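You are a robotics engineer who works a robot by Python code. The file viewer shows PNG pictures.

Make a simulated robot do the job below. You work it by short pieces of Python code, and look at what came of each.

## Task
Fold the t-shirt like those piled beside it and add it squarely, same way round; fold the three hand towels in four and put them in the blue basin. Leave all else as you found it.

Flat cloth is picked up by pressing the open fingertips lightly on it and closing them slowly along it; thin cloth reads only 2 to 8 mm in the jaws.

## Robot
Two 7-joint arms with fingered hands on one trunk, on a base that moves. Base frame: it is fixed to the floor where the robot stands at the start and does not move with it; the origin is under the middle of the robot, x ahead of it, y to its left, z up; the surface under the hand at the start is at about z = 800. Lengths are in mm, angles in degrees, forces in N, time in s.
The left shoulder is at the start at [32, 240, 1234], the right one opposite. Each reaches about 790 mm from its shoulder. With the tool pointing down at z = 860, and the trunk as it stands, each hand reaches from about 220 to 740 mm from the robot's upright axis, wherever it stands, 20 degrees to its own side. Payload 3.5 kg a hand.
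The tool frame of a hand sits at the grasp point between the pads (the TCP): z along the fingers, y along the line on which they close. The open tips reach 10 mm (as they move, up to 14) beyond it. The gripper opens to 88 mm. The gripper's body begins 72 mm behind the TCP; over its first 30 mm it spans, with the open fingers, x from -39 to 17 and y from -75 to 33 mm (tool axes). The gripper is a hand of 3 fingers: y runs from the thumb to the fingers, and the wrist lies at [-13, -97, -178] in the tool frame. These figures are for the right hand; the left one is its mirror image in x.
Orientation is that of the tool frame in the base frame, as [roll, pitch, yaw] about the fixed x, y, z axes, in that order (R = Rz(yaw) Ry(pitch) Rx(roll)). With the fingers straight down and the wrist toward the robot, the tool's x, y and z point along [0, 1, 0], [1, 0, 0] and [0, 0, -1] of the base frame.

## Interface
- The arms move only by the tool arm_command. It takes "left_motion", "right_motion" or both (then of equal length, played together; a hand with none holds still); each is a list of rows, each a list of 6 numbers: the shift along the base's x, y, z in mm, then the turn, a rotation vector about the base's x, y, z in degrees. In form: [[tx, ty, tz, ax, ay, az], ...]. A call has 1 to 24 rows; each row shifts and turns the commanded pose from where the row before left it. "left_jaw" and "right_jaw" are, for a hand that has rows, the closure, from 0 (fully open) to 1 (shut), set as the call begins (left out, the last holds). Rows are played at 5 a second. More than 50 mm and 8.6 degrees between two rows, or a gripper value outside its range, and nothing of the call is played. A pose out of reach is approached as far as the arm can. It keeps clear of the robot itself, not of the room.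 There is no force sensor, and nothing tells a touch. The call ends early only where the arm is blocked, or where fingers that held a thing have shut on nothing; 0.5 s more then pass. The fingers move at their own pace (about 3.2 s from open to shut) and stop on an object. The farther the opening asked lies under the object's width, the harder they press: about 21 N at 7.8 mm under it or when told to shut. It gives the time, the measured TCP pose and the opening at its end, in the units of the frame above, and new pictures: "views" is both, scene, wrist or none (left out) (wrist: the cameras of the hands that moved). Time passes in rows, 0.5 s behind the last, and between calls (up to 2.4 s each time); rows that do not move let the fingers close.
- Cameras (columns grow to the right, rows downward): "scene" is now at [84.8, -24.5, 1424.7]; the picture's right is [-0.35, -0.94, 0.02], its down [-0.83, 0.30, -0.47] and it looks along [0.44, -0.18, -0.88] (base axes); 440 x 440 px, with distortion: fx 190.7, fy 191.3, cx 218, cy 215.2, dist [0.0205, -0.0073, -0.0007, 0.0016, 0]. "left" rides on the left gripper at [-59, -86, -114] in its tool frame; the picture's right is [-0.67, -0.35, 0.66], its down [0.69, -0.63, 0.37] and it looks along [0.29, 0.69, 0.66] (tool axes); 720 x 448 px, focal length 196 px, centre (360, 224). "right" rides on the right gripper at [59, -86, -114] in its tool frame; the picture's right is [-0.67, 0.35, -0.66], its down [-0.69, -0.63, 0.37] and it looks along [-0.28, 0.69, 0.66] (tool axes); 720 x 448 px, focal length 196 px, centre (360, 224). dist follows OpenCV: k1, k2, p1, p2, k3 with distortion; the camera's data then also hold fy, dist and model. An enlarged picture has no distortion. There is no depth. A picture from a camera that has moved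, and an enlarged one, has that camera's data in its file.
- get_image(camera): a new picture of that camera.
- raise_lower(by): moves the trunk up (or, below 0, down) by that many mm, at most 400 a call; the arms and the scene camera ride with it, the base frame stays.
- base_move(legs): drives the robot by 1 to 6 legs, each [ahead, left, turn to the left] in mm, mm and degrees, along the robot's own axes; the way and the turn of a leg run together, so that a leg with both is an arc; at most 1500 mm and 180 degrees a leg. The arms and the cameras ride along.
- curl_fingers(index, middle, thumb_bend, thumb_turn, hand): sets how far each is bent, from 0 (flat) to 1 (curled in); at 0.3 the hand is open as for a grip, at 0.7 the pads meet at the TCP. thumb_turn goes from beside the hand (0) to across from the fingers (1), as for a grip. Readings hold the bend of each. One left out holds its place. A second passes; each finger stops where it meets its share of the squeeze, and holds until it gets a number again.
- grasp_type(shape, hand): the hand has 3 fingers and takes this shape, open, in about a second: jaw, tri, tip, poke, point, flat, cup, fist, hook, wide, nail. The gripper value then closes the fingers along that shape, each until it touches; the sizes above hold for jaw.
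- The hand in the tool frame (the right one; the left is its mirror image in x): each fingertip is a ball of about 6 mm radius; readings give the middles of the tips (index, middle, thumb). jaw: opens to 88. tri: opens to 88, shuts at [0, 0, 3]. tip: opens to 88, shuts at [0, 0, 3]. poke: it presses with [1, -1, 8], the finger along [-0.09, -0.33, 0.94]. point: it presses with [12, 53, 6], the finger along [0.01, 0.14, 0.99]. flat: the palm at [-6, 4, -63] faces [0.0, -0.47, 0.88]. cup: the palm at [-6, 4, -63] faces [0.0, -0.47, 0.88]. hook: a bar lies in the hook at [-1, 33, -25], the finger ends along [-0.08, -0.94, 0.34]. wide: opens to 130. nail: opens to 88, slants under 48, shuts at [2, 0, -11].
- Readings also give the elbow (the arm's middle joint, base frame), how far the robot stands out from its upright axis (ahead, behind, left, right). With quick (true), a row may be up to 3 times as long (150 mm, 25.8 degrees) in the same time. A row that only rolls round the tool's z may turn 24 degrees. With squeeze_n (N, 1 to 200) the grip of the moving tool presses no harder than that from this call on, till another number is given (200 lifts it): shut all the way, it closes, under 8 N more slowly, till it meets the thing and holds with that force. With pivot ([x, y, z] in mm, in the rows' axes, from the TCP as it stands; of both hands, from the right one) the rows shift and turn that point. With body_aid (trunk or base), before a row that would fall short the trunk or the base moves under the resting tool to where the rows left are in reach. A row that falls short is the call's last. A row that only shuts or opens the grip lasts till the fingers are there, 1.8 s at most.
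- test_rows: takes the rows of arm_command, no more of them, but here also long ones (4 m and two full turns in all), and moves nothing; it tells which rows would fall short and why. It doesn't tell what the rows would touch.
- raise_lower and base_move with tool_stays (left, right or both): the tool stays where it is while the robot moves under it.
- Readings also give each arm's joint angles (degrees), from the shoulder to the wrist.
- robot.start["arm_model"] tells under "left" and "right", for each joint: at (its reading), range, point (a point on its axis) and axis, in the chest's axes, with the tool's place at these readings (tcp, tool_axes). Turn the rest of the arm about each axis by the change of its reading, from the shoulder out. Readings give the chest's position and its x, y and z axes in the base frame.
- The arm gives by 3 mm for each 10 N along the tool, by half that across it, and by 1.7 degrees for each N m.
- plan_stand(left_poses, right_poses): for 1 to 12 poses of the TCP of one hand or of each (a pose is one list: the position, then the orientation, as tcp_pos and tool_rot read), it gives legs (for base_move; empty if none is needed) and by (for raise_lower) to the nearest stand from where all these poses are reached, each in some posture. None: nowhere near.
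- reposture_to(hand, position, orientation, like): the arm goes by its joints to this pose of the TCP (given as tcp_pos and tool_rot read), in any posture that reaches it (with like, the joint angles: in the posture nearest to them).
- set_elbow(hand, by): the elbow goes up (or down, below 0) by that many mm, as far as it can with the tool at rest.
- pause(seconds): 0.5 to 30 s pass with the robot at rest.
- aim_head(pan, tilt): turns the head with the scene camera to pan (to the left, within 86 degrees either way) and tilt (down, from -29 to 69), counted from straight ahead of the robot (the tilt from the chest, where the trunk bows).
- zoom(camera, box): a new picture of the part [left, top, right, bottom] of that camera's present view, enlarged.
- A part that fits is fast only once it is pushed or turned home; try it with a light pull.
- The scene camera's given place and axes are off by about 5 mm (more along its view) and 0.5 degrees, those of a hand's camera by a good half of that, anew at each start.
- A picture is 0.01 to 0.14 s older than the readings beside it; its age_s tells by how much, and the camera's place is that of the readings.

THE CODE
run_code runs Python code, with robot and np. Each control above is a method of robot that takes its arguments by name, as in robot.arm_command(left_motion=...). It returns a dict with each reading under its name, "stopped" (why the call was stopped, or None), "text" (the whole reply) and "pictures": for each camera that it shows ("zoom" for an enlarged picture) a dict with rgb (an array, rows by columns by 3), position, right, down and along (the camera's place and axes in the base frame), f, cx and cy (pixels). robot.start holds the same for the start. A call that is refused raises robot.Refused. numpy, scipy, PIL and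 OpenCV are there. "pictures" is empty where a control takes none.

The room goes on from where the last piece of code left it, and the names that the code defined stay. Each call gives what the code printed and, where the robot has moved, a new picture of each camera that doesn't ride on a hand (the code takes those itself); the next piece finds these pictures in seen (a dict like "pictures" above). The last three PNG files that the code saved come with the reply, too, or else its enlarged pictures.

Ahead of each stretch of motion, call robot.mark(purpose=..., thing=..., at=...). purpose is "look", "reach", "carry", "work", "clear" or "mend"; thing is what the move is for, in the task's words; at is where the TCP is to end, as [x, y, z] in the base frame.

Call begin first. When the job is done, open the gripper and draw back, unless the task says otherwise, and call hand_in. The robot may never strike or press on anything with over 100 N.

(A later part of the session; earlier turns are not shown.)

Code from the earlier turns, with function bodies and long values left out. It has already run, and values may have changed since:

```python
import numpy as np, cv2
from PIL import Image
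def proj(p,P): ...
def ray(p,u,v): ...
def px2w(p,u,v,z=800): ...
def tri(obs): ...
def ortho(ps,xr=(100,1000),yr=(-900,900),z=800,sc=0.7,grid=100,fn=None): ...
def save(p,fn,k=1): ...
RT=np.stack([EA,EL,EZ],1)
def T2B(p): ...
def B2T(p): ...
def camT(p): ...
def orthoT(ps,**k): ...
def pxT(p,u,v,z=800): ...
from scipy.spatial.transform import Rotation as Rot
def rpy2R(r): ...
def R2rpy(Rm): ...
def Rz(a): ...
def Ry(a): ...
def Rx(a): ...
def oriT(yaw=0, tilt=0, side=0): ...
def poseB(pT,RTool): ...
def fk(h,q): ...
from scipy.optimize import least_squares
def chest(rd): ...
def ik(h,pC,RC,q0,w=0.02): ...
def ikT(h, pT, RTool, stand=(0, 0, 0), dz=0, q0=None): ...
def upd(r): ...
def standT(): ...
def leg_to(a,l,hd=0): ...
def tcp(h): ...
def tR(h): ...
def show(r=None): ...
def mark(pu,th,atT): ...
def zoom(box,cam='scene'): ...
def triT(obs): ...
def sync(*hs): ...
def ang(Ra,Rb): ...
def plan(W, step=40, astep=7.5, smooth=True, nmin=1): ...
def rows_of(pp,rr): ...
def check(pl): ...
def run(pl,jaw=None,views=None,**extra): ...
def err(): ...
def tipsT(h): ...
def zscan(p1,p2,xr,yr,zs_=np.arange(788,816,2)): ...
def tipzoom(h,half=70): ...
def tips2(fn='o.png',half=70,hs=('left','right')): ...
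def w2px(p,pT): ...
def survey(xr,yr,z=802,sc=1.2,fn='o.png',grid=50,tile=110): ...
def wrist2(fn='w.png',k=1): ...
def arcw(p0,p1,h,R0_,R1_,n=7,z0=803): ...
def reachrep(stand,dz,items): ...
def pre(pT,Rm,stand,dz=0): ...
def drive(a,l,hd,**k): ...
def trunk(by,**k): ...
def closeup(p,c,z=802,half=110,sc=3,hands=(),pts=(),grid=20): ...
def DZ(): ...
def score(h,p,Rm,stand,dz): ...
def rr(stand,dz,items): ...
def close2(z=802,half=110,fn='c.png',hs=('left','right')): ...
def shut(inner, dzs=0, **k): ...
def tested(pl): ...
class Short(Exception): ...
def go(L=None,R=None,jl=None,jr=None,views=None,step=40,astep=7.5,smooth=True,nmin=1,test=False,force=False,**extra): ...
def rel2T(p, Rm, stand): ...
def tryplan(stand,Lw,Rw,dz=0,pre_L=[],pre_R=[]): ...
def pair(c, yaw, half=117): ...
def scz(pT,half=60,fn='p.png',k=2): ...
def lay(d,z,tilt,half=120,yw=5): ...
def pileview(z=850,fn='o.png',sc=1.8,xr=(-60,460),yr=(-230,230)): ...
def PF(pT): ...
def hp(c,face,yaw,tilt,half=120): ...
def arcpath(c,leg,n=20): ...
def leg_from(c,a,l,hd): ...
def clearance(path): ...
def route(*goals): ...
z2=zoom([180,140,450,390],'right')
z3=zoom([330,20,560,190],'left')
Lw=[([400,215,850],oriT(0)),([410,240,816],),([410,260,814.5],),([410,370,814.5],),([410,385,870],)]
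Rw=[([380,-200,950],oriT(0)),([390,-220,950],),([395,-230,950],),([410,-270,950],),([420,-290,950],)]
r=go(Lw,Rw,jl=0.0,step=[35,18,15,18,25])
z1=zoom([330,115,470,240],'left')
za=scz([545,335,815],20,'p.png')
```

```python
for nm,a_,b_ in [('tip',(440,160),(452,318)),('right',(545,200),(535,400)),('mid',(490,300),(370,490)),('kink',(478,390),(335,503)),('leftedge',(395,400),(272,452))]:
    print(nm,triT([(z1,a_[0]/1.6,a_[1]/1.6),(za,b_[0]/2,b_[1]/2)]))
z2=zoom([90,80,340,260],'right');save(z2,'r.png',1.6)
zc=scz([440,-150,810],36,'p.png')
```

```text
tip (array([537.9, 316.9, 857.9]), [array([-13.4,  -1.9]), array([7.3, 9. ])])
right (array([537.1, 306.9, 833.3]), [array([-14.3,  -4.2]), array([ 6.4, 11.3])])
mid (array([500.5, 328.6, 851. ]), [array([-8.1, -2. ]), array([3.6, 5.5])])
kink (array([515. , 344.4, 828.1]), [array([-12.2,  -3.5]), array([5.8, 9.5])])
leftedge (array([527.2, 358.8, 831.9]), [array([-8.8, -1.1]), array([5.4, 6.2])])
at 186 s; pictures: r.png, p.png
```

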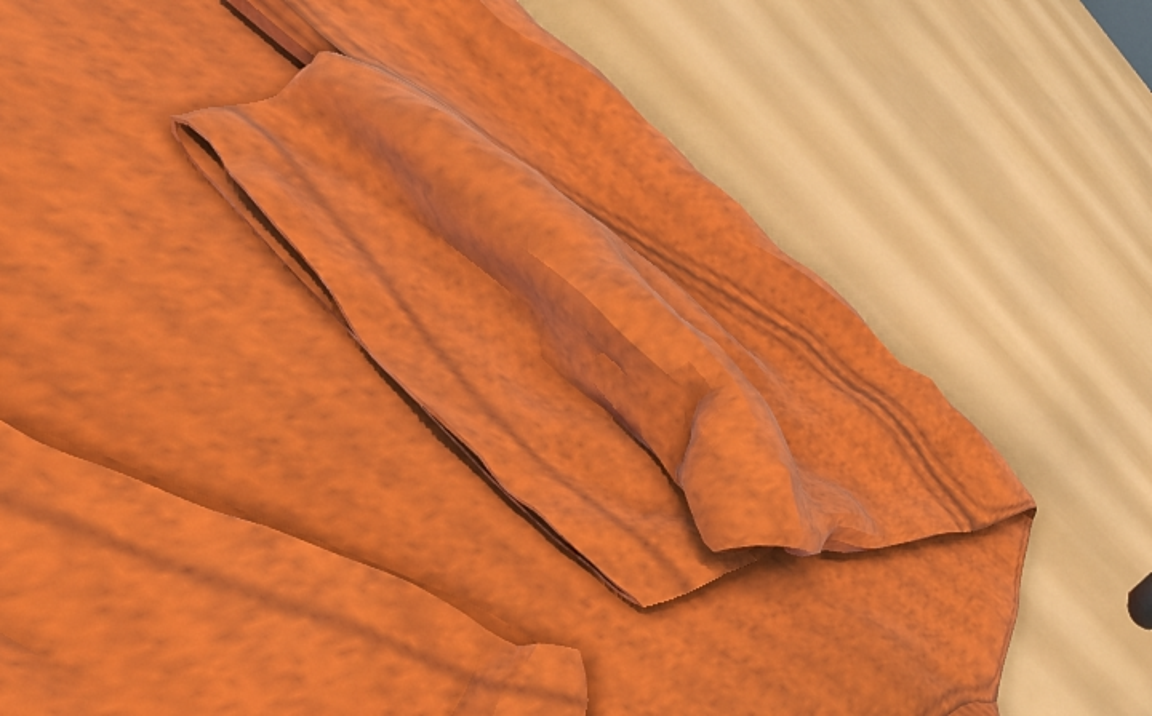

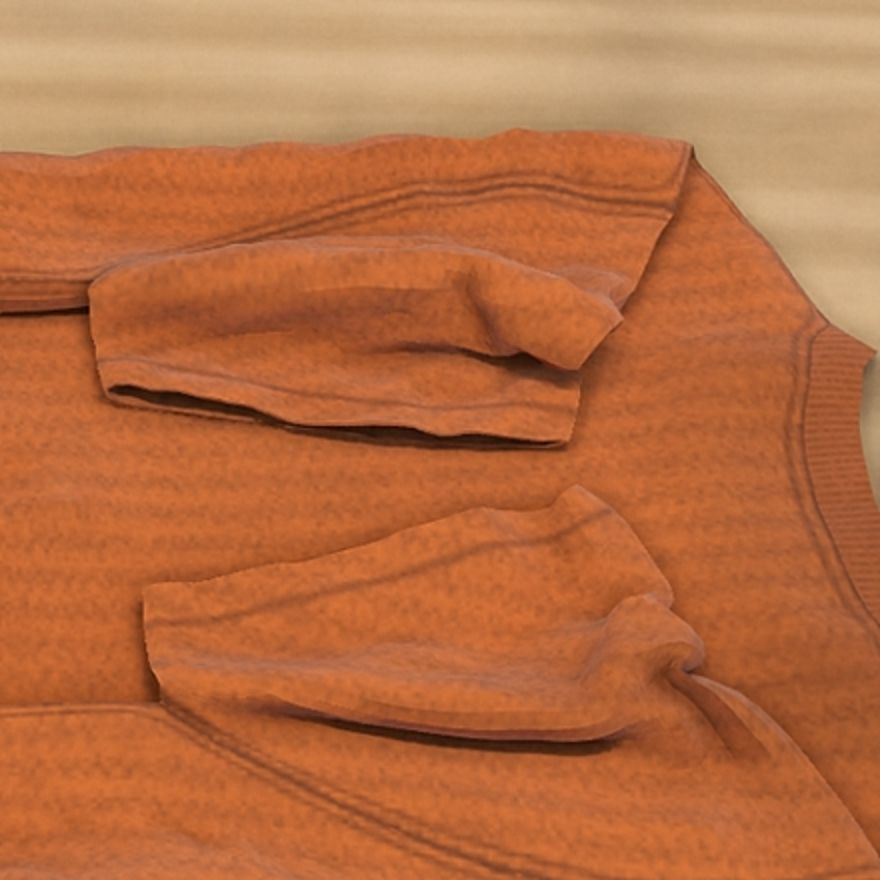

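```python
def tipcheck(cam,h,half):
    p=robot.get_image(camera=cam)['pictures'][cam];T=tipsT(h);u,v=w2px(p,T.mean(0))
    z=zoom([u-half*(1.6 if cam!='scene' else 1),v-half,u+half*(1.6 if cam!='scene' else 1),v+half],cam)
    k=2 if cam=='scene' else 1.5
    im=cv2.resize(z['rgb'],None,fx=k,fy=k,interpolation=cv2.INTER_CUBIC);im=np.clip(im*1.5,0,255).astype(np.uint8)
    for t in T:
        uv=w2px(z,t);d=np.dot(T2B(t)-z['position'],z['along']);cv2.circle(im,tuple(int(round(x)) for x in uv*k),int(6*z['f']/d*k),(0,255,0),1)
    return im,z
a,_=tipcheck('left','left',80);b,_=tipcheck('right','right',60)
Image.fromarray(np.vstack([a,b])).save('l.png')
a,_=tipcheck('scene','left',20);b,_=tipcheck('scene','right',20)
Image.fromarray(np.hstack([a,b])).save('p.png')
```

```text
at 186 s; pictures: l.png, p.png
```

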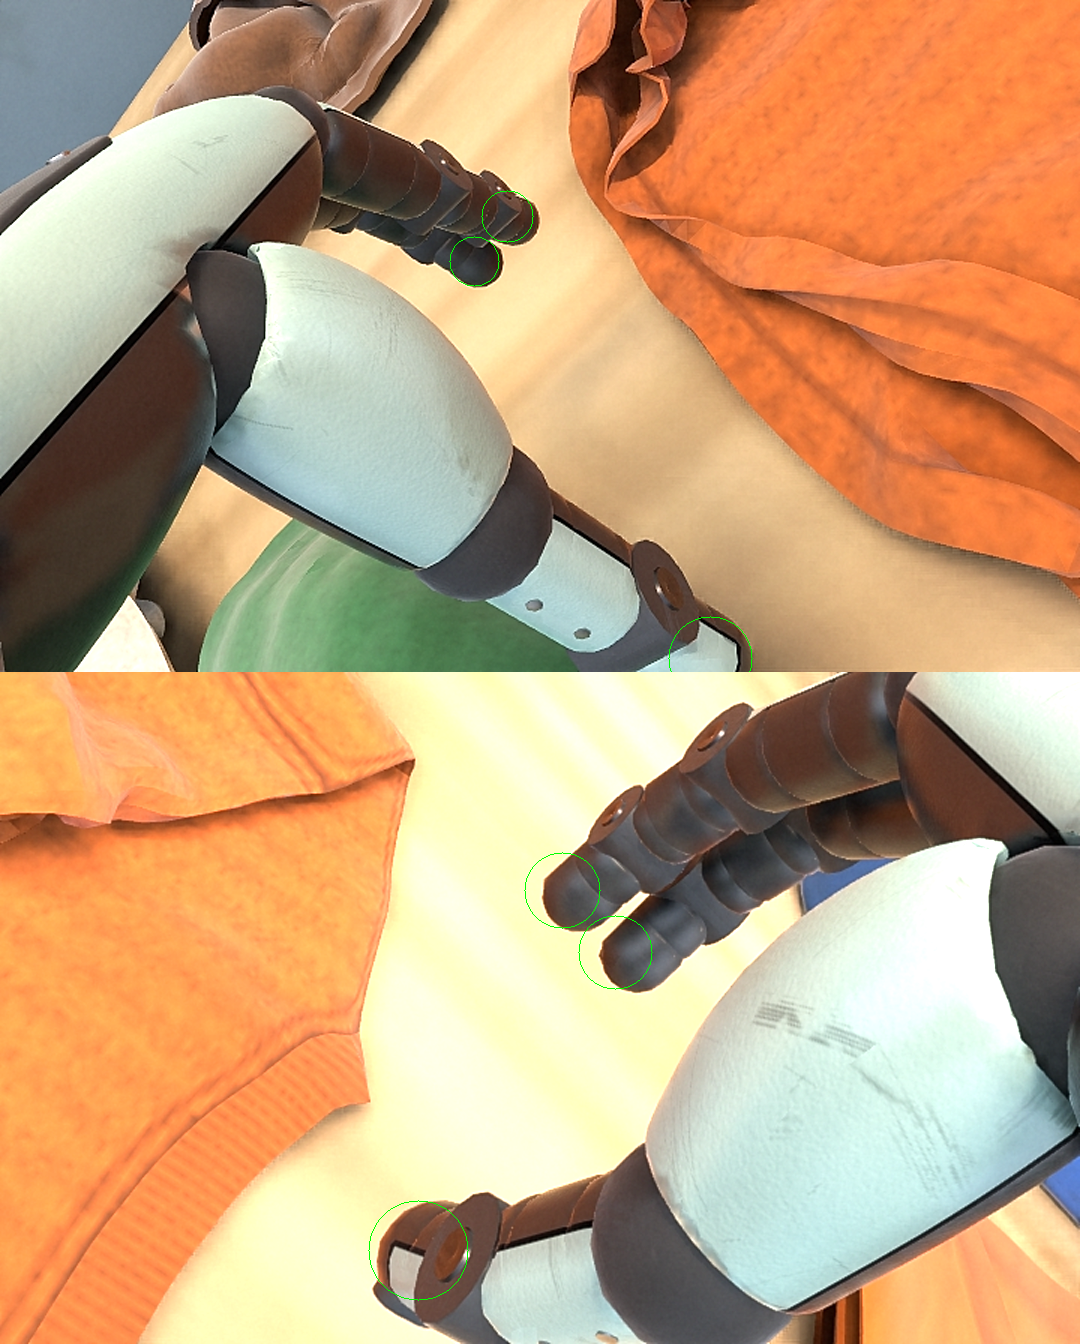

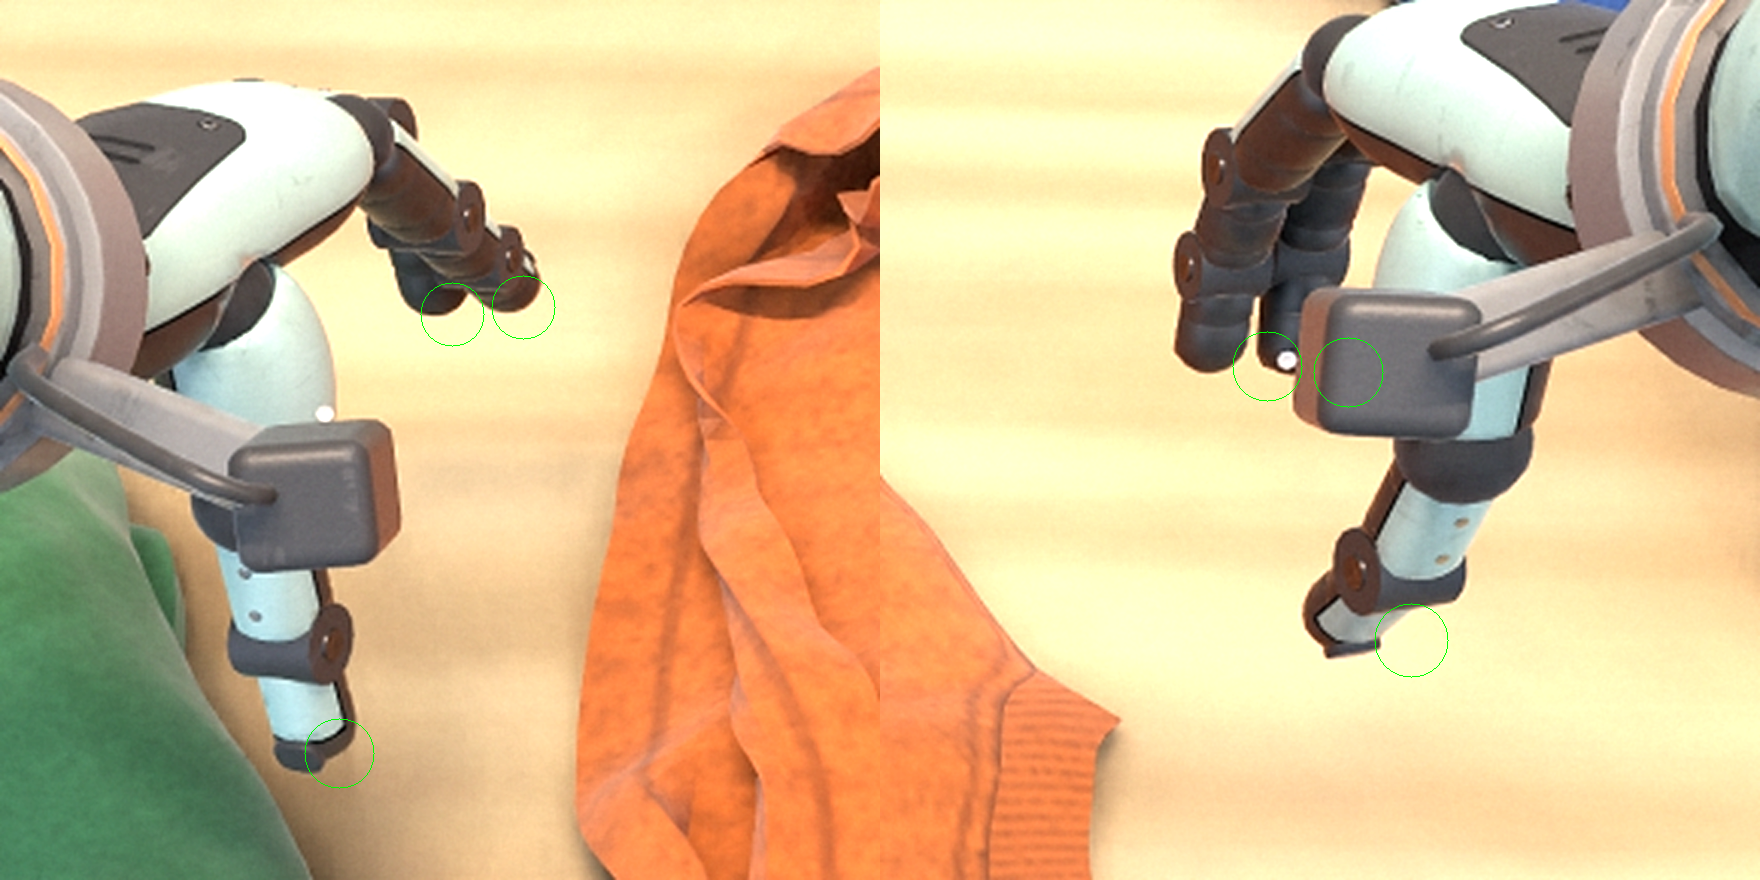

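```python
CAL={c:np.zeros(6) for c in('scene','left','right')}
def applycal(p,x):
    q=dict(p);Rc=np.stack([p['right'],p['down'],p['along']],1).astype(float)
    U,_,Vt=np.linalg.svd(Rc);Rc=U@Vt
    q['position']=np.asarray(p['position'],float)+Rc@x[:3];Rn=Rc@Rot.from_rotvec(np.radians(x[3:])).as_matrix()
    q['right'],q['down'],q['along']=Rn.T;return q
OBS=[]   # known 3D points: (cam,pic,u,v,Xbase,sigma_mm)
_,zL=tipcheck('left','left',80);_,zR=tipcheck('right','right',60);_,zsL=tipcheck('scene','left',20);_,zsR=tipcheck('scene','right',20)
TL=tipsT('left');TR=tipsT('right')
OBS+=[('left',zL,513/1.5,218/1.5,T2B(TL[0]),1),('left',zL,477/1.5,262/1.5,T2B(TL[1]),.7),
      ('right',zR,579/1.5,(895-672)/1.5,T2B(TR[0]),.7),('right',zR,637/1.5,(956-672)/1.5,T2B(TR[1]),.7),('right',zR,425/1.5,(1252-672)/1.5,T2B(TR[2]),1),
      ('scene',zsL,510/2,280/2,T2B(TL[0]),1.2),('scene',zsL,435/2,284/2,T2B(TL[1]),1.2),('scene',zsL,318/2,728/2,T2B(TL[2]),1.5),
      ('scene',zsR,(1210-880)/2,338/2,T2B(TR[0]),1),('scene',zsR,(1292-880)/2,340/2,T2B(TR[1]),1.2),('scene',zsR,(1340-880)/2,615/2,T2B(TR[2]),1.5)]
def zoomat(cam,pT,half):
    p=robot.get_image(camera=cam)['pictures'][cam];u,v=w2px(p,pT);W_,H_=(440,440) if cam=='scene' else (720,448);hw=half*W_/H_
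    if not(0<=u<W_ and 0<=v<H_): return None
    u=np.clip(u,hw,W_-hw);v=np.clip(v,half,H_-half)
    return robot.zoom(camera=cam,box=[int(u-hw),int(v-half),int(u+hw),int(v+half)])['pictures']['zoom']
def hp_(I):
    g=I.astype(np.float32).mean(2);return cv2.GaussianBlur(g,(0,0),1.2)-cv2.GaussianBlur(g,(0,0),7)
MATCH=[]
for cam,pts in [('left',[(430,250),(400,150),(460,100),(340,150),(430,20),(520,150)]),('right',[(400,-260),(330,-285),(480,-285),(420,-100),(430,0),(570,-240),(270,-240),(520,30)])]:
    for a_,l_ in pts:
        zw=zoomat(cam,[a_,l_,804],70);zs_=zoomat('scene',[a_,l_,804],36)
        if zw is None: continue
        A=hp_(orthoT(zw,xr=(a_-30,a_+30),yr=(l_-30,l_+30),z=804,sc=2,grid=0));B=hp_(orthoT(zs_,xr=(a_-50,a_+50),yr=(l_-50,l_+50),z=804,sc=2,grid=0))
        m=cv2.matchTemplate(B,A,cv2.TM_CCOEFF_NORMED);_,mx,_,loc=cv2.minMaxLoc(m)
        da=-(loc[1]-40)/2;dl=-(loc[0]-40)/2;print(cam,a_,l_,round(mx,2),da,dl)
        if mx>0.45: MATCH.append((cam,zw,w2px(zw,[a_,l_,804]),zs_,w2px(zs_,[a_+da,l_+dl,804]),804))
```

```text
left 430 250 0.6 7.5 6.0
left 400 150 0.14 8.0 5.0
left 520 150 0.84 8.0 9.5
right 400 -260 0.83 8.0 10.0
right 330 -285 0.34 10.5 9.0
right 480 -285 0.61 7.0 10.5
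right 420 -100 0.59 9.5 7.0
right 430 0 0.13 20.0 -0.5
right 570 -240 0.84 6.5 7.0
right 270 -240 0.3 7.5 6.0
right 520 30 0.8 7.5 -7.5
at 186 s; pictures: 555_zoom.png, 557_zoom.png, 559_zoom.png
```

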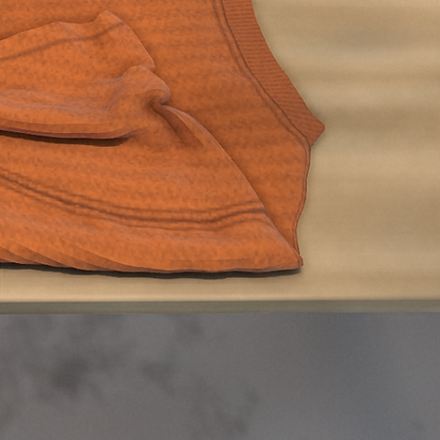

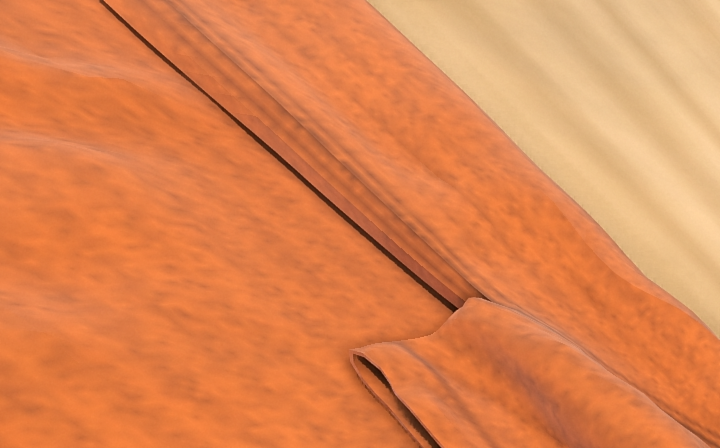

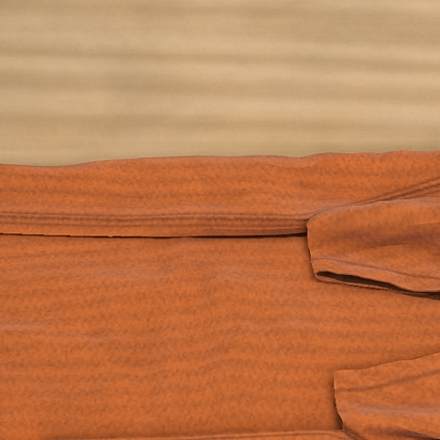

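```python
M2=[m for i,m in enumerate(MATCH) if i not in(1,6)]
PAIRS=[(('left',z1,440/1.6,160/1.6),('scene',za,452/2,318/2)),(('left',z1,478/1.6,390/1.6),('scene',za,335/2,503/2)),(('left',z1,395/1.6,400/1.6),('scene',za,272/2,452/2)),
 (('right',z2,645/1.6,607/1.6),('scene',zc,566/2,447/2)),(('right',z2,1035/1.6,510/1.6),('scene',zc,692/2,147/2)),(('right',z2,175/1.6,120/1.6),('scene',zc,106/2,392/2))]
cams=['scene','left','right']
def perp(p,u,v,X):
    d=ray(p,u,v);w=X-p['position'];return w-d*np.dot(w,d)
def resid(x):
    C={c:x[6*i:6*i+6] for i,c in enumerate(cams)};R_=[]
    for c,p,u,v,X,sg in OBS: R_+=list(perp(applycal(p,C[c]),u,v,X)/sg)
    for c,pw,uw,ps_,us,z in M2:
        A=applycal(pw,C[c]);B=applycal(ps_,C['scene']);X,_=tri([(A,*uw),(B,*us)])
        R_+=list(perp(A,*uw,X)/0.6)+[(X[2]-z)/2.5]
    for (c1,p1,u1,v1),(c2,p2,u2,v2) in PAIRS:
        A=applycal(p1,C[c1]);B=applycal(p2,C[c2]);X,_=tri([(A,u1,v1),(B,u2,v2)]);R_+=list(perp(A,u1,v1,X)/1.0)
    R_+=list(C['scene']/[5,5,8,.5,.5,.5])+list(C['left']/[3,3,4,.3,.3,.3])+list(C['right']/[3,3,4,.3,.3,.3])
    return np.array(R_)
o=least_squares(resid,np.zeros(18));print(o.x.reshape(3,6).round(2),np.sqrt((resid(np.zeros(18))**2).mean()),np.sqrt((o.fun**2).mean()))
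for i,c in enumerate(cams): CAL[c]=o.x[6*i:6*i+6]
def zoom(box,cam='scene'): return applycal(robot.zoom(camera=cam,box=[int(b) for b in box])['pictures']['zoom'],CAL[cam])
def pic(cam): return applycal(robot.get_image(camera=cam)['pictures'][cam],CAL[cam])
def zoomat(cam,pT,half):
    p=pic(cam);u,v=w2px(p,pT);W_,H_=(440,440) if cam=='scene' else (720,448);hw=half*W_/H_
    if not(0<=u<W_ and 0<=v<H_): return None
    u=np.clip(u,hw,W_-hw);v=np.clip(v,half,H_-half);return zoom([u-hw,v-half,u+hw,v+half],cam)
def survey(xr,yr,z=802,sc=1.2,fn='o.png',grid=50,tile=110):
    p=pic('scene')
    g=np.array([[a,l,z] for a in np.linspace(*xr,7) for l in np.linspace(*yr,7)])
    uv=proj(p,g@RT.T);uv=uv[~np.isnan(uv[:,0])]
    u0,v0=np.clip(uv.min(0)-3,0,440);u1,v1=np.clip(uv.max(0)+3,0,440)
    nu=max(1,int(np.ceil((u1-u0)/tile)));nv=max(1,int(np.ceil((v1-v0)/tile)));ps=[p]
    sz=int(min(440,max((u1-u0)/nu,(v1-v0)/nv)+14))
    for i in range(nu):
        for j in range(nv):
            cu=u0+(i+.5)*(u1-u0)/nu;cv=v0+(j+.5)*(v1-v0)/nv
            a=int(np.clip(cu-sz/2,0,440-sz));b=int(np.clip(cv-sz/2,0,440-sz))
            ps.append(zoom([a,b,a+sz,b+sz]))
    orthoT(ps,xr=xr,yr=yr,z=z,sc=sc,grid=grid,fn=fn);return ps
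def wrist2(fn='w.png',k=1):
    ims=[pic(h) for h in('left','right')]
    im=Image.fromarray(np.hstack([p['rgb'] for p in ims]));im.resize((int(im.width*k),int(im.height*k)),Image.BICUBIC).save(fn);return ims
def close2(z=802,half=110,fn='c.png',hs=('left','right')):
    G={h:pic(h) for h in hs}
    Image.fromarray(np.hstack([cv2.resize(closeup(G[h],tcp(h).round(),z=z,half=half,sc=330/half,hands=[h]),(660,660)) for h in hs])).save(fn);return G
def scz(pT,half=60,fn='p.png',k=2):
    z=zoomat('scene',pT,half);save(z,fn,k);return z
for (c1,p1,u1,v1),(c2,p2,u2,v2) in PAIRS: print(triT([(applycal(p1,CAL[c1]),u1,v1),(applycal(p2,CAL[c2]),u2,v2)]))
ps=survey((150,750),(-450,450),sc=1.4,z=806)
```

```text
[[ 4.44  0.21 -7.59 -0.4   0.14  0.04]
 [-0.75 -0.22 -0.09  0.03 -0.04  0.03]
 [-2.46 -0.66  2.76 -0.14 -0.05  0.12]] 3.1038271830822977 0.47801755972268417
(array([536.6, 315.2, 856.1]), [array([-2.3, -0.3]), array([1.2, 1.5])])
(array([514.9, 343.2, 824.9]), [array([-1.6, -0.4]), array([0.8, 1.2])])
(array([524.2, 356.8, 831.5]), [array([1.5, 0.2]), array([-0.9, -1. ])])
(array([ 437.9, -202.7,  802.2]), [array([-0.4,  1.6]), array([-0.6, -0.9])])
(array([ 577.1, -275.7,  806.7]), [array([ 0.1, -0.1]), array([-0. ,  0.1])])
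(array([459. , -40.9, 808. ]), [array([-1.2,  1.5]), array([-0.3, -1.1])])
at 186 s; pictures: o.png
```

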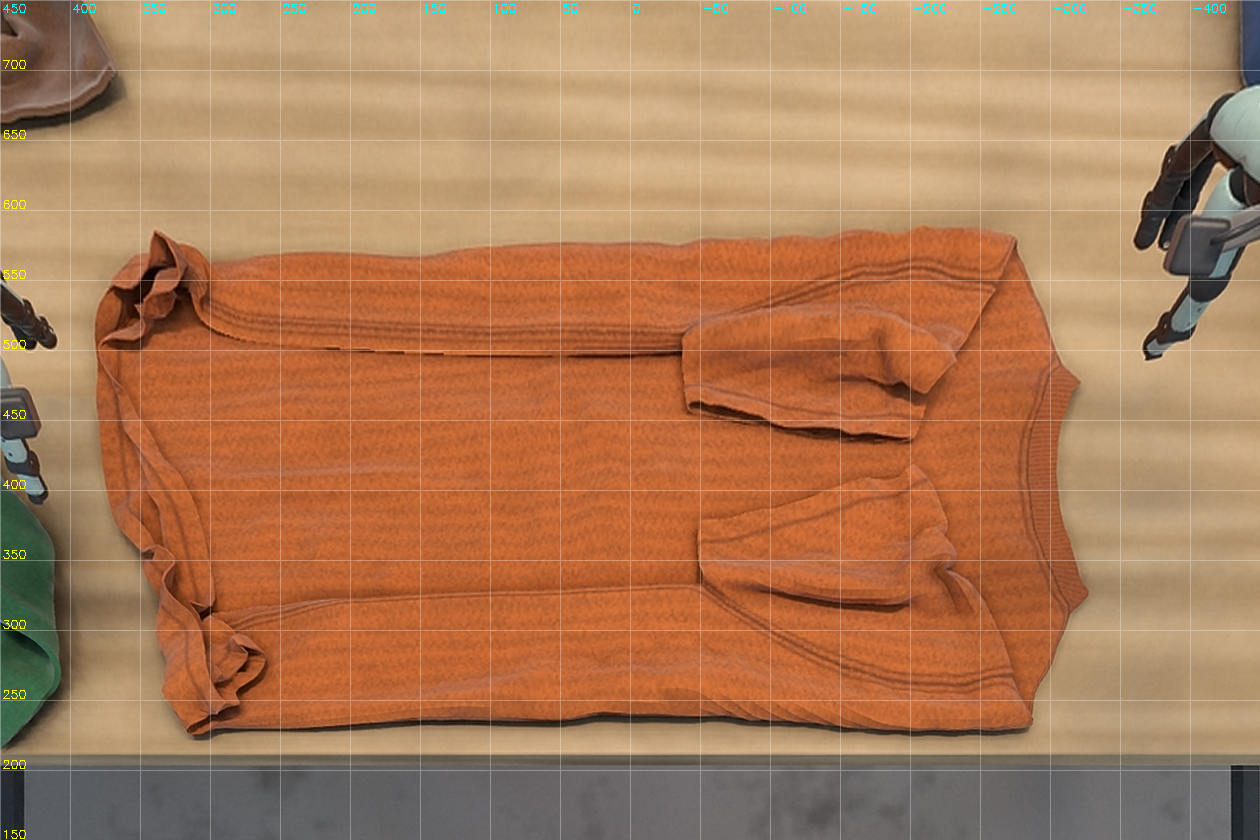

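```python
st=(-25,40,0)
Lw=[([528,318,900],oriT(-70)),([528,318,843],oriT(-70)),([425,365,830],oriT(-50,15))];Rw=[([445,-170,870],oriT(0,20)),([445,-170,820],oriT(0,20)),([300,-150,830],oriT(0,20))]
tryplan(st,Lw,Rw)
mark('mend','t-shirt',[528,318,843])
a_=pre([528,318,905],oriT(-70),st);b_=pre([445,-170,865],oriT(0,20),st)
r=go([a_],[b_],jl=0.55,jr=0.68,step=45,astep=8.3);r=drive(*st);show(r)
G=close2(z=806);tips2('t.png',half=90)
```

```text
(-25, 40, 0) 0 20 OK
t 190.6 stand [-23.3  39.7  -0.2] chest [ -43.   41. 1267.]
left [528.8 318.8 905.7] z [ 0. -0. -1.] y [ 0.34 -0.94  0.  ] gap 39.2 elb [ 283.  419. 1264.] q [83, 48, -128, 56, -7, 49, 64] bend [0.52, 0.51, 0.52, 1.0]
right [ 445.4 -169.1  866.9] z [ 0.34 -0.   -0.94] y [0.94 0.   0.34] gap 27.8 elb [  90. -380. 1040.] q [16, 42, -44, 107, 5, -63, 84] bend [0.58, 0.57, 0.59, 1.0]
at 191 s; pictures: scene, c.png, t.png
```

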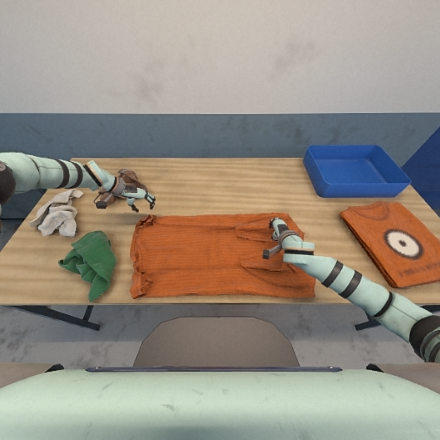

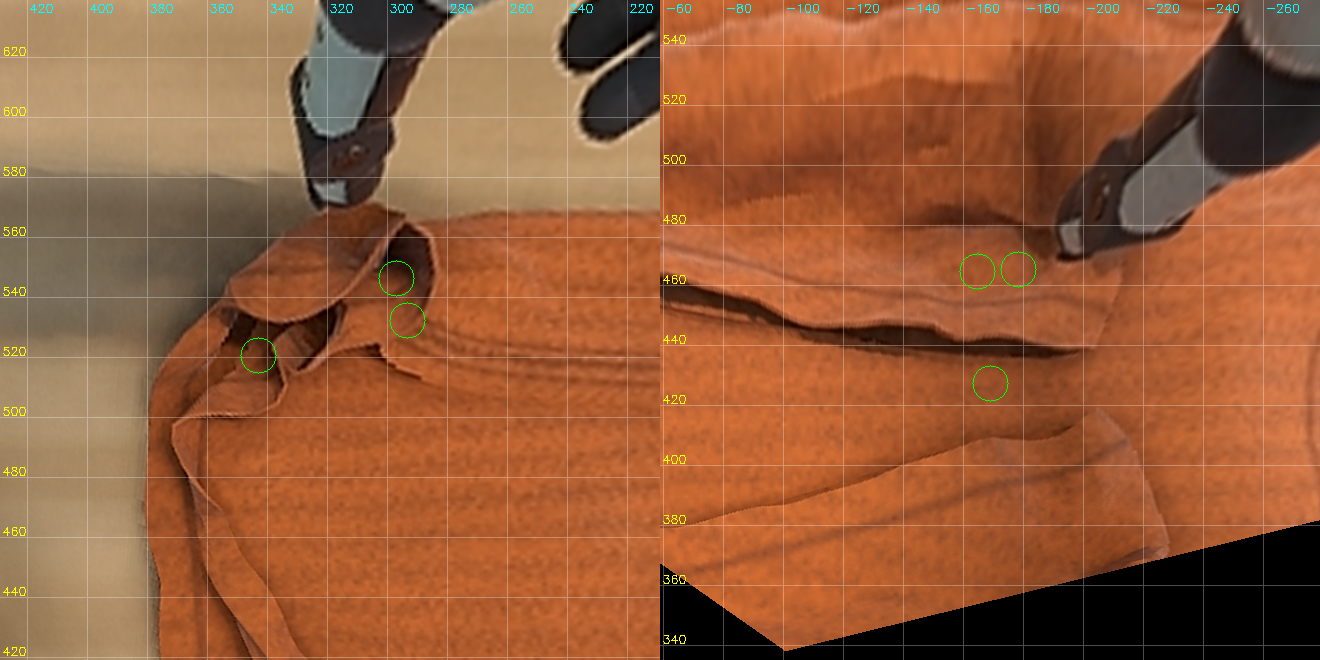

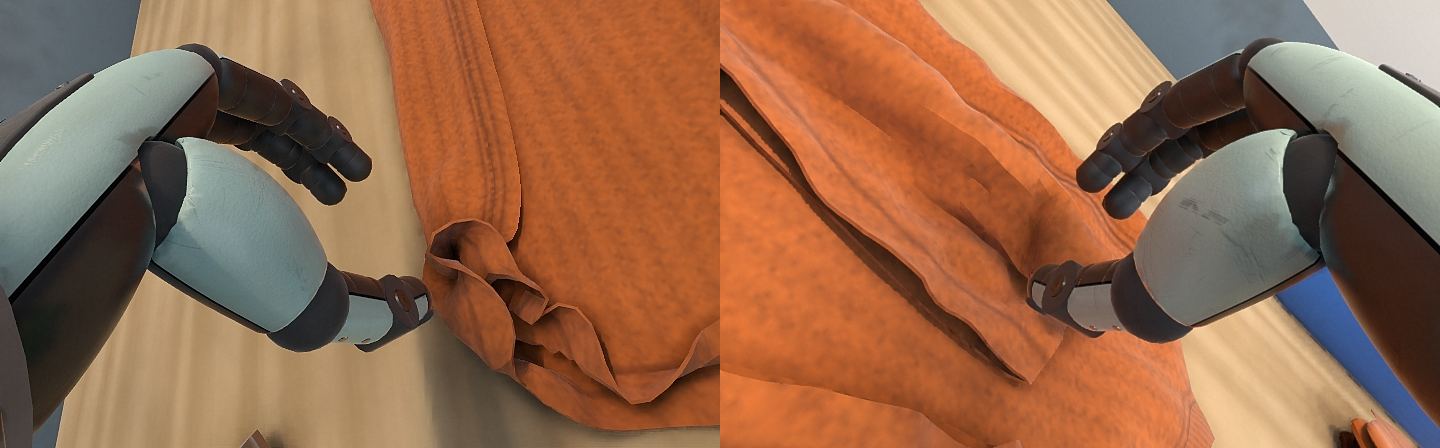

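```python
r=go([([530,313,860],),([530,313,841],)],[([445,-179,835],),([445,-179,820],)],step=[20,8]);err()
r=go([([530,313,841],)],[([452,-179,815],)],jl=1,jr=1,nmin=7);err()
r=go([([522,322,868],)],[([440,-178,845],)],step=10);err()
tips2('t.png',half=110)
```

```text
left meas-cmd [ 0.1 -0.8 -0.2] ang 0.0 gap 39.2 tips [[-5.6, 25.1, 2.7], [8.8, 26.4, 4.0], [0.3, -25.4, 1.6]]
right meas-cmd [ 0.3  0.  -0.1] ang 0.0 gap 27.8 tips [[4.3, 19.3, 3.1], [-9.6, 20.0, 3.1], [0.1, -20.7, 3.2]]
left meas-cmd [-0.2 -0.4  0.1] ang 0.0 gap 0.0 tips [[-5.2, 1.7, 3.3], [9.2, 1.3, 4.7], [-0.6, -10.9, 4.0]]
right meas-cmd [-0.2 -0.3  0.5] ang 0.0 gap 0.0 tips [[5.7, 5.0, 3.8], [-9.5, 2.3, 5.5], [-0.3, -7.4, 3.4]]
left meas-cmd [ 0.1  0.1 -0.1] ang 0.1 gap 0.0 tips [[-6.5, 2.7, 4.2], [9.8, -1.2, 4.5], [-0.5, -8.7, 4.0]]
right meas-cmd [ 0.1 -0.6 -0.2] ang 0.1 gap 0.0 tips [[5.9, 2.9, 3.5], [-10.1, -4.0, 3.0], [0.1, -3.9, 3.2]]
at 195 s; pictures: scene, t.png
```

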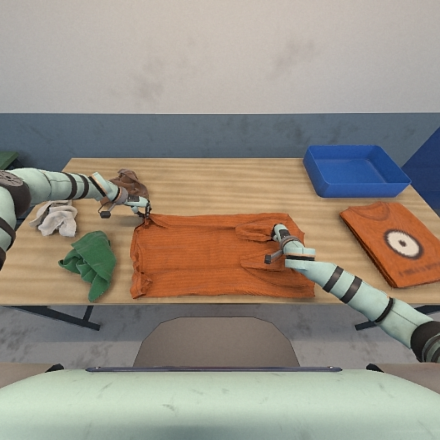

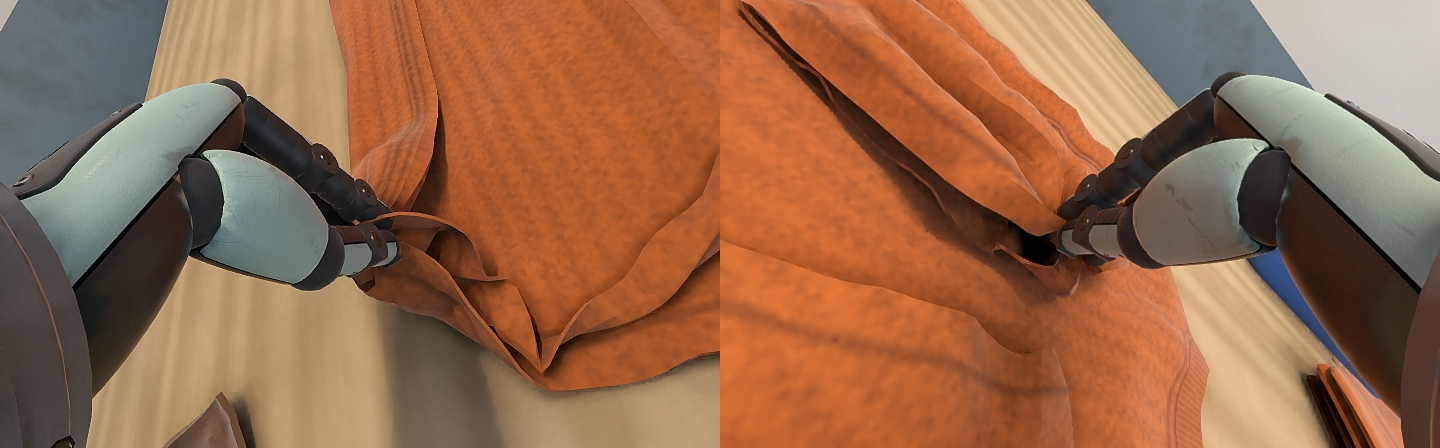

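```python
Lw=[([510,355,895],oriT(-62,0)),([475,370,880],oriT(-50,8)),([432,368,834],oriT(-40,15))]
Rw=[([465,-178,920],oriT(0,14)),([500,-180,985],oriT(0,8)),([515,-180,1012],oriT(0,5))]
r=go(Lw,Rw,step=20);show(r)
ps=survey((150,750),(-450,450),sc=1.4,z=806);wrist2();
```

```text
t 197.9 stand [-23.4  39.6  -0.2] chest [ -43.   41. 1267.]
left [432.4 368.1 834.7] z [ 0.2  -0.16 -0.97] y [ 0.74 -0.63  0.26] gap 0.0 elb [ 146.  537. 1188.] q [42, 70, -83, 85, 18, 13, 46] bend [0.7, 0.71, 0.7, 1.0]
right [ 515.5 -180.2 1011.7] z [ 0.09  0.   -1.  ] y [1.   0.   0.09] gap 0.0 elb [ 197. -386. 1124.] q [41, 48, -36, 105, 58, -90, 75] bend [0.69, 0.73, 0.7, 1.0]
at 199 s; pictures: scene, o.png, w.png
```

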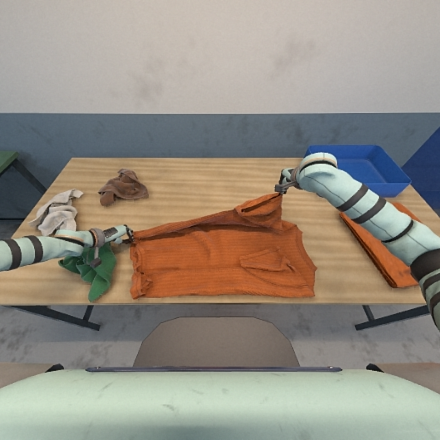

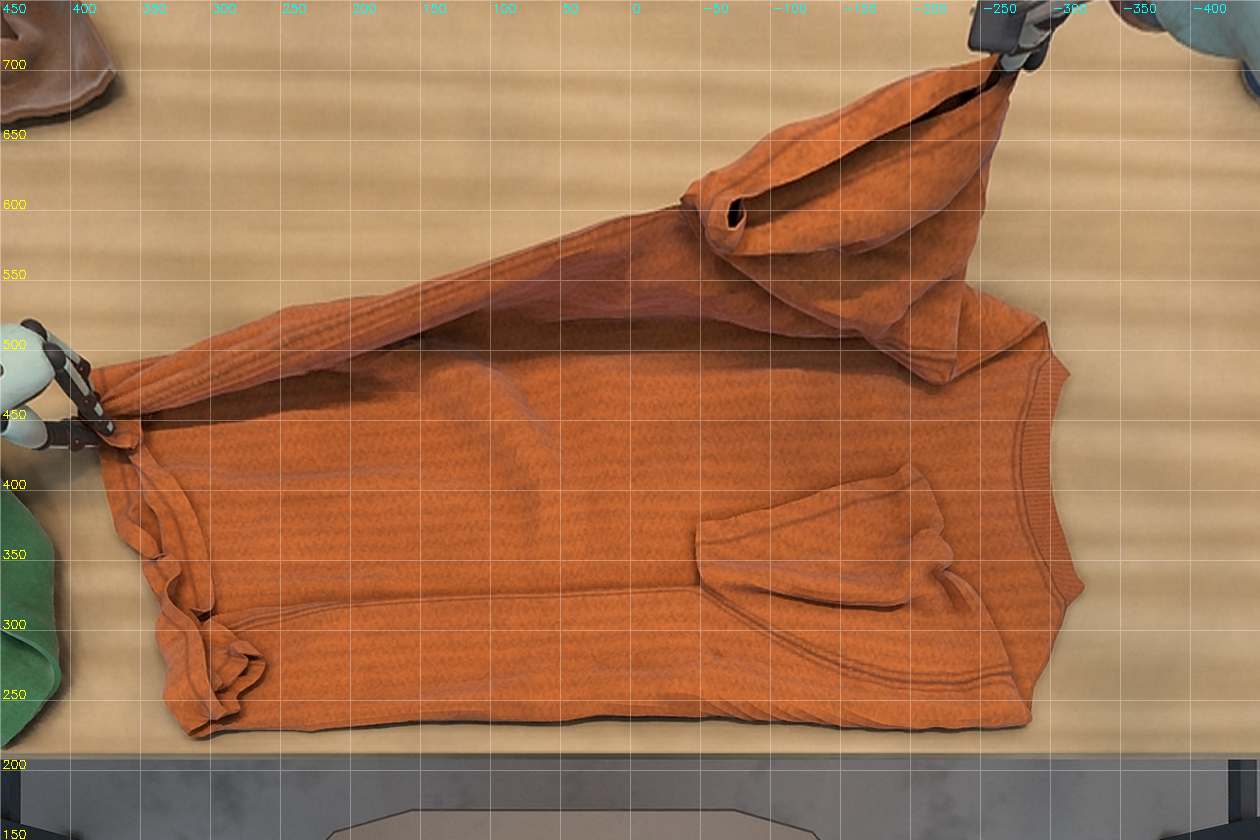

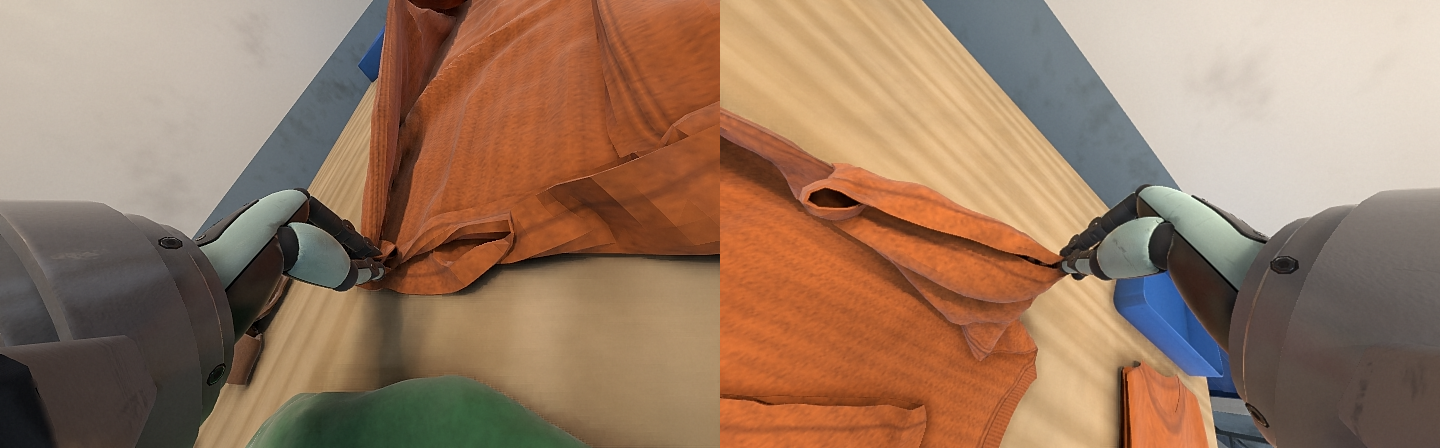

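```python
za=scz([450,340,815],30,'p.png');z1=tipzoom('left',75);save(z1,'l.png',1.6)
```

```text
at 199 s; pictures: p.png, l.png
```

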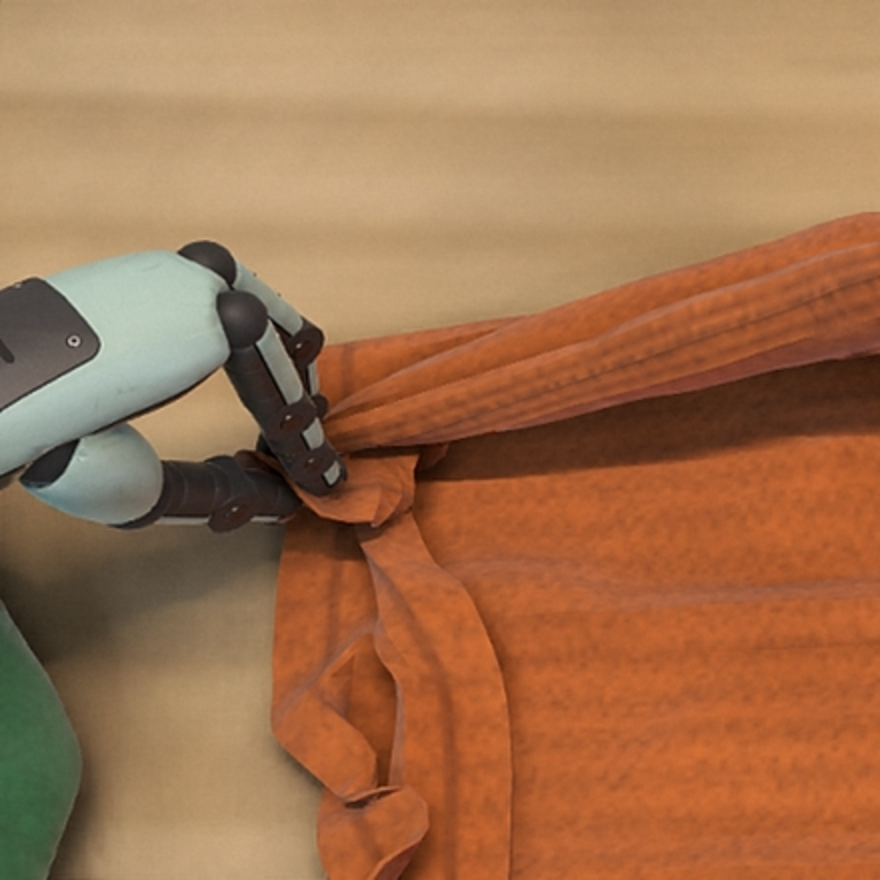

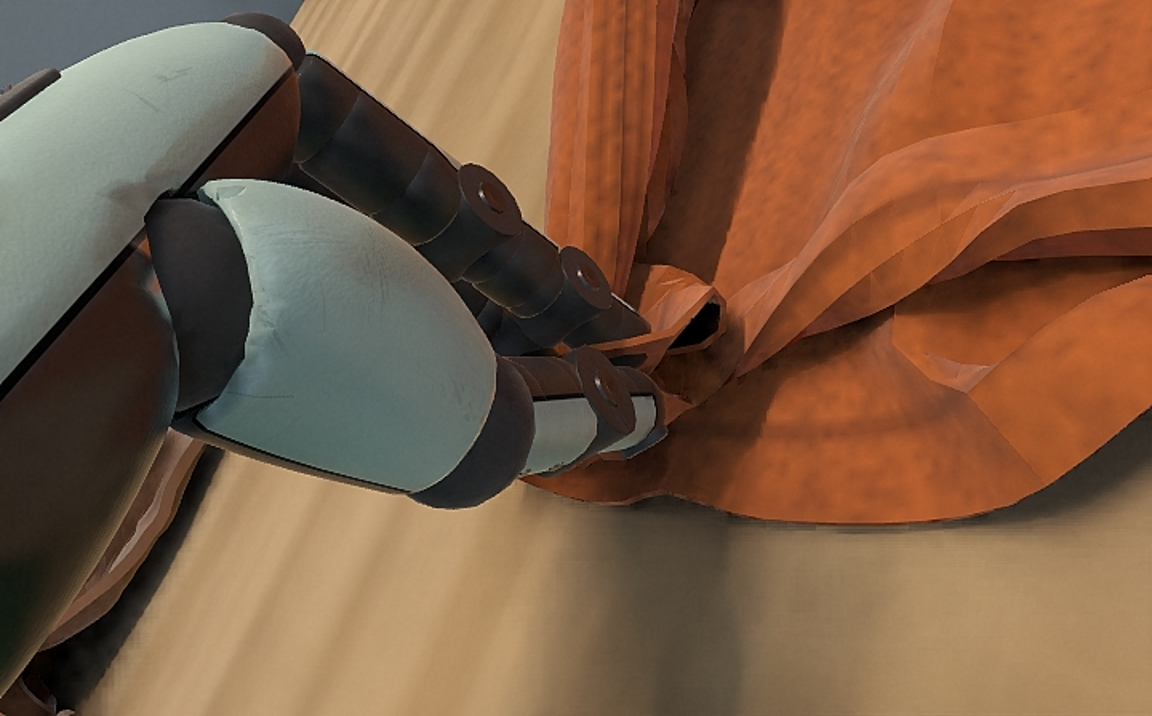

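```python
Lw=[([470,370,868],oriT(-40,10)),([540,372,862],oriT(-40,4)),([592,370,828],oriT(-35,0))]
r=go(Lw,step=20)
r=go([([596,370,828],)],jl=0.35,nmin=8)
r=go([([600,372,860],),([520,400,950],oriT(-30,5))],step=[15,35]);show(r)
ps=survey((150,750),(-450,450),sc=1.4,z=806);wrist2();
```

```text
Traceback (most recent call last):
  File "code87", line 3, in <module>
    r=go(Lw,step=20)
  File "code43", line 18, in go
    if not ok and not force: raise Short(t)
                             ^^^^^^^^^^^^^^
Short: left hand would fall short: row 10 (row 10: the arm is stretched; short by 3.0 mm and 0.0 degrees; the last pose is in reach with the trunk moved by -100.0 mm; with body_aid the robot looks for a place from which the rows are in reach)
left fingertips at the last pose, as now bent (base frame): [[682.0, 126.0, 825.0], [693.0, 136.0, 824.0], [680.0, 138.0, 825.0]]
at 199 s; pictures: scene
```

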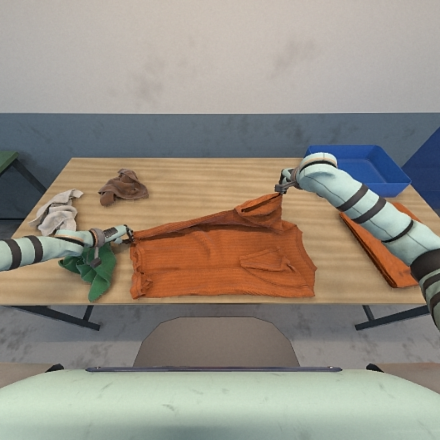

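```python
Lw=[([470,370,866],oriT(-40,12)),([525,372,858],oriT(-38,8)),([558,370,828],oriT(-35,5))]
r=go(Lw,step=20)
r=go([([560,370,830],)],jl=0.35,nmin=8)
r=go([([560,372,870],),([480,420,950],oriT(-30,5))],step=[15,35]);show(r)
ps=survey((150,750),(-450,450),sc=1.4,z=806);za=scz([520,340,815],32,'p.png');wrist2();
```

```text
t 205.4 stand [-23.4  39.6  -0.2] chest [ -42.   41. 1267.]
left [480.2 418.9 949.1] z [ 0.07 -0.04 -1.  ] y [ 0.86 -0.5   0.09] gap 55.1 elb [ 193.  518. 1326.] q [88, 76, -128, 90, 16, 10, 79] bend [0.44, 0.44, 0.46, 0.99]
right [ 516.2 -180.5 1011.4] z [ 0.09  0.   -1.  ] y [1.   0.   0.09] gap 0.0 elb [ 197. -386. 1124.] q [41, 48, -36, 105, 58, -90, 75] bend [0.69, 0.74, 0.7, 1.0]
at 205 s; pictures: scene, o.png, p.png, w.png
```

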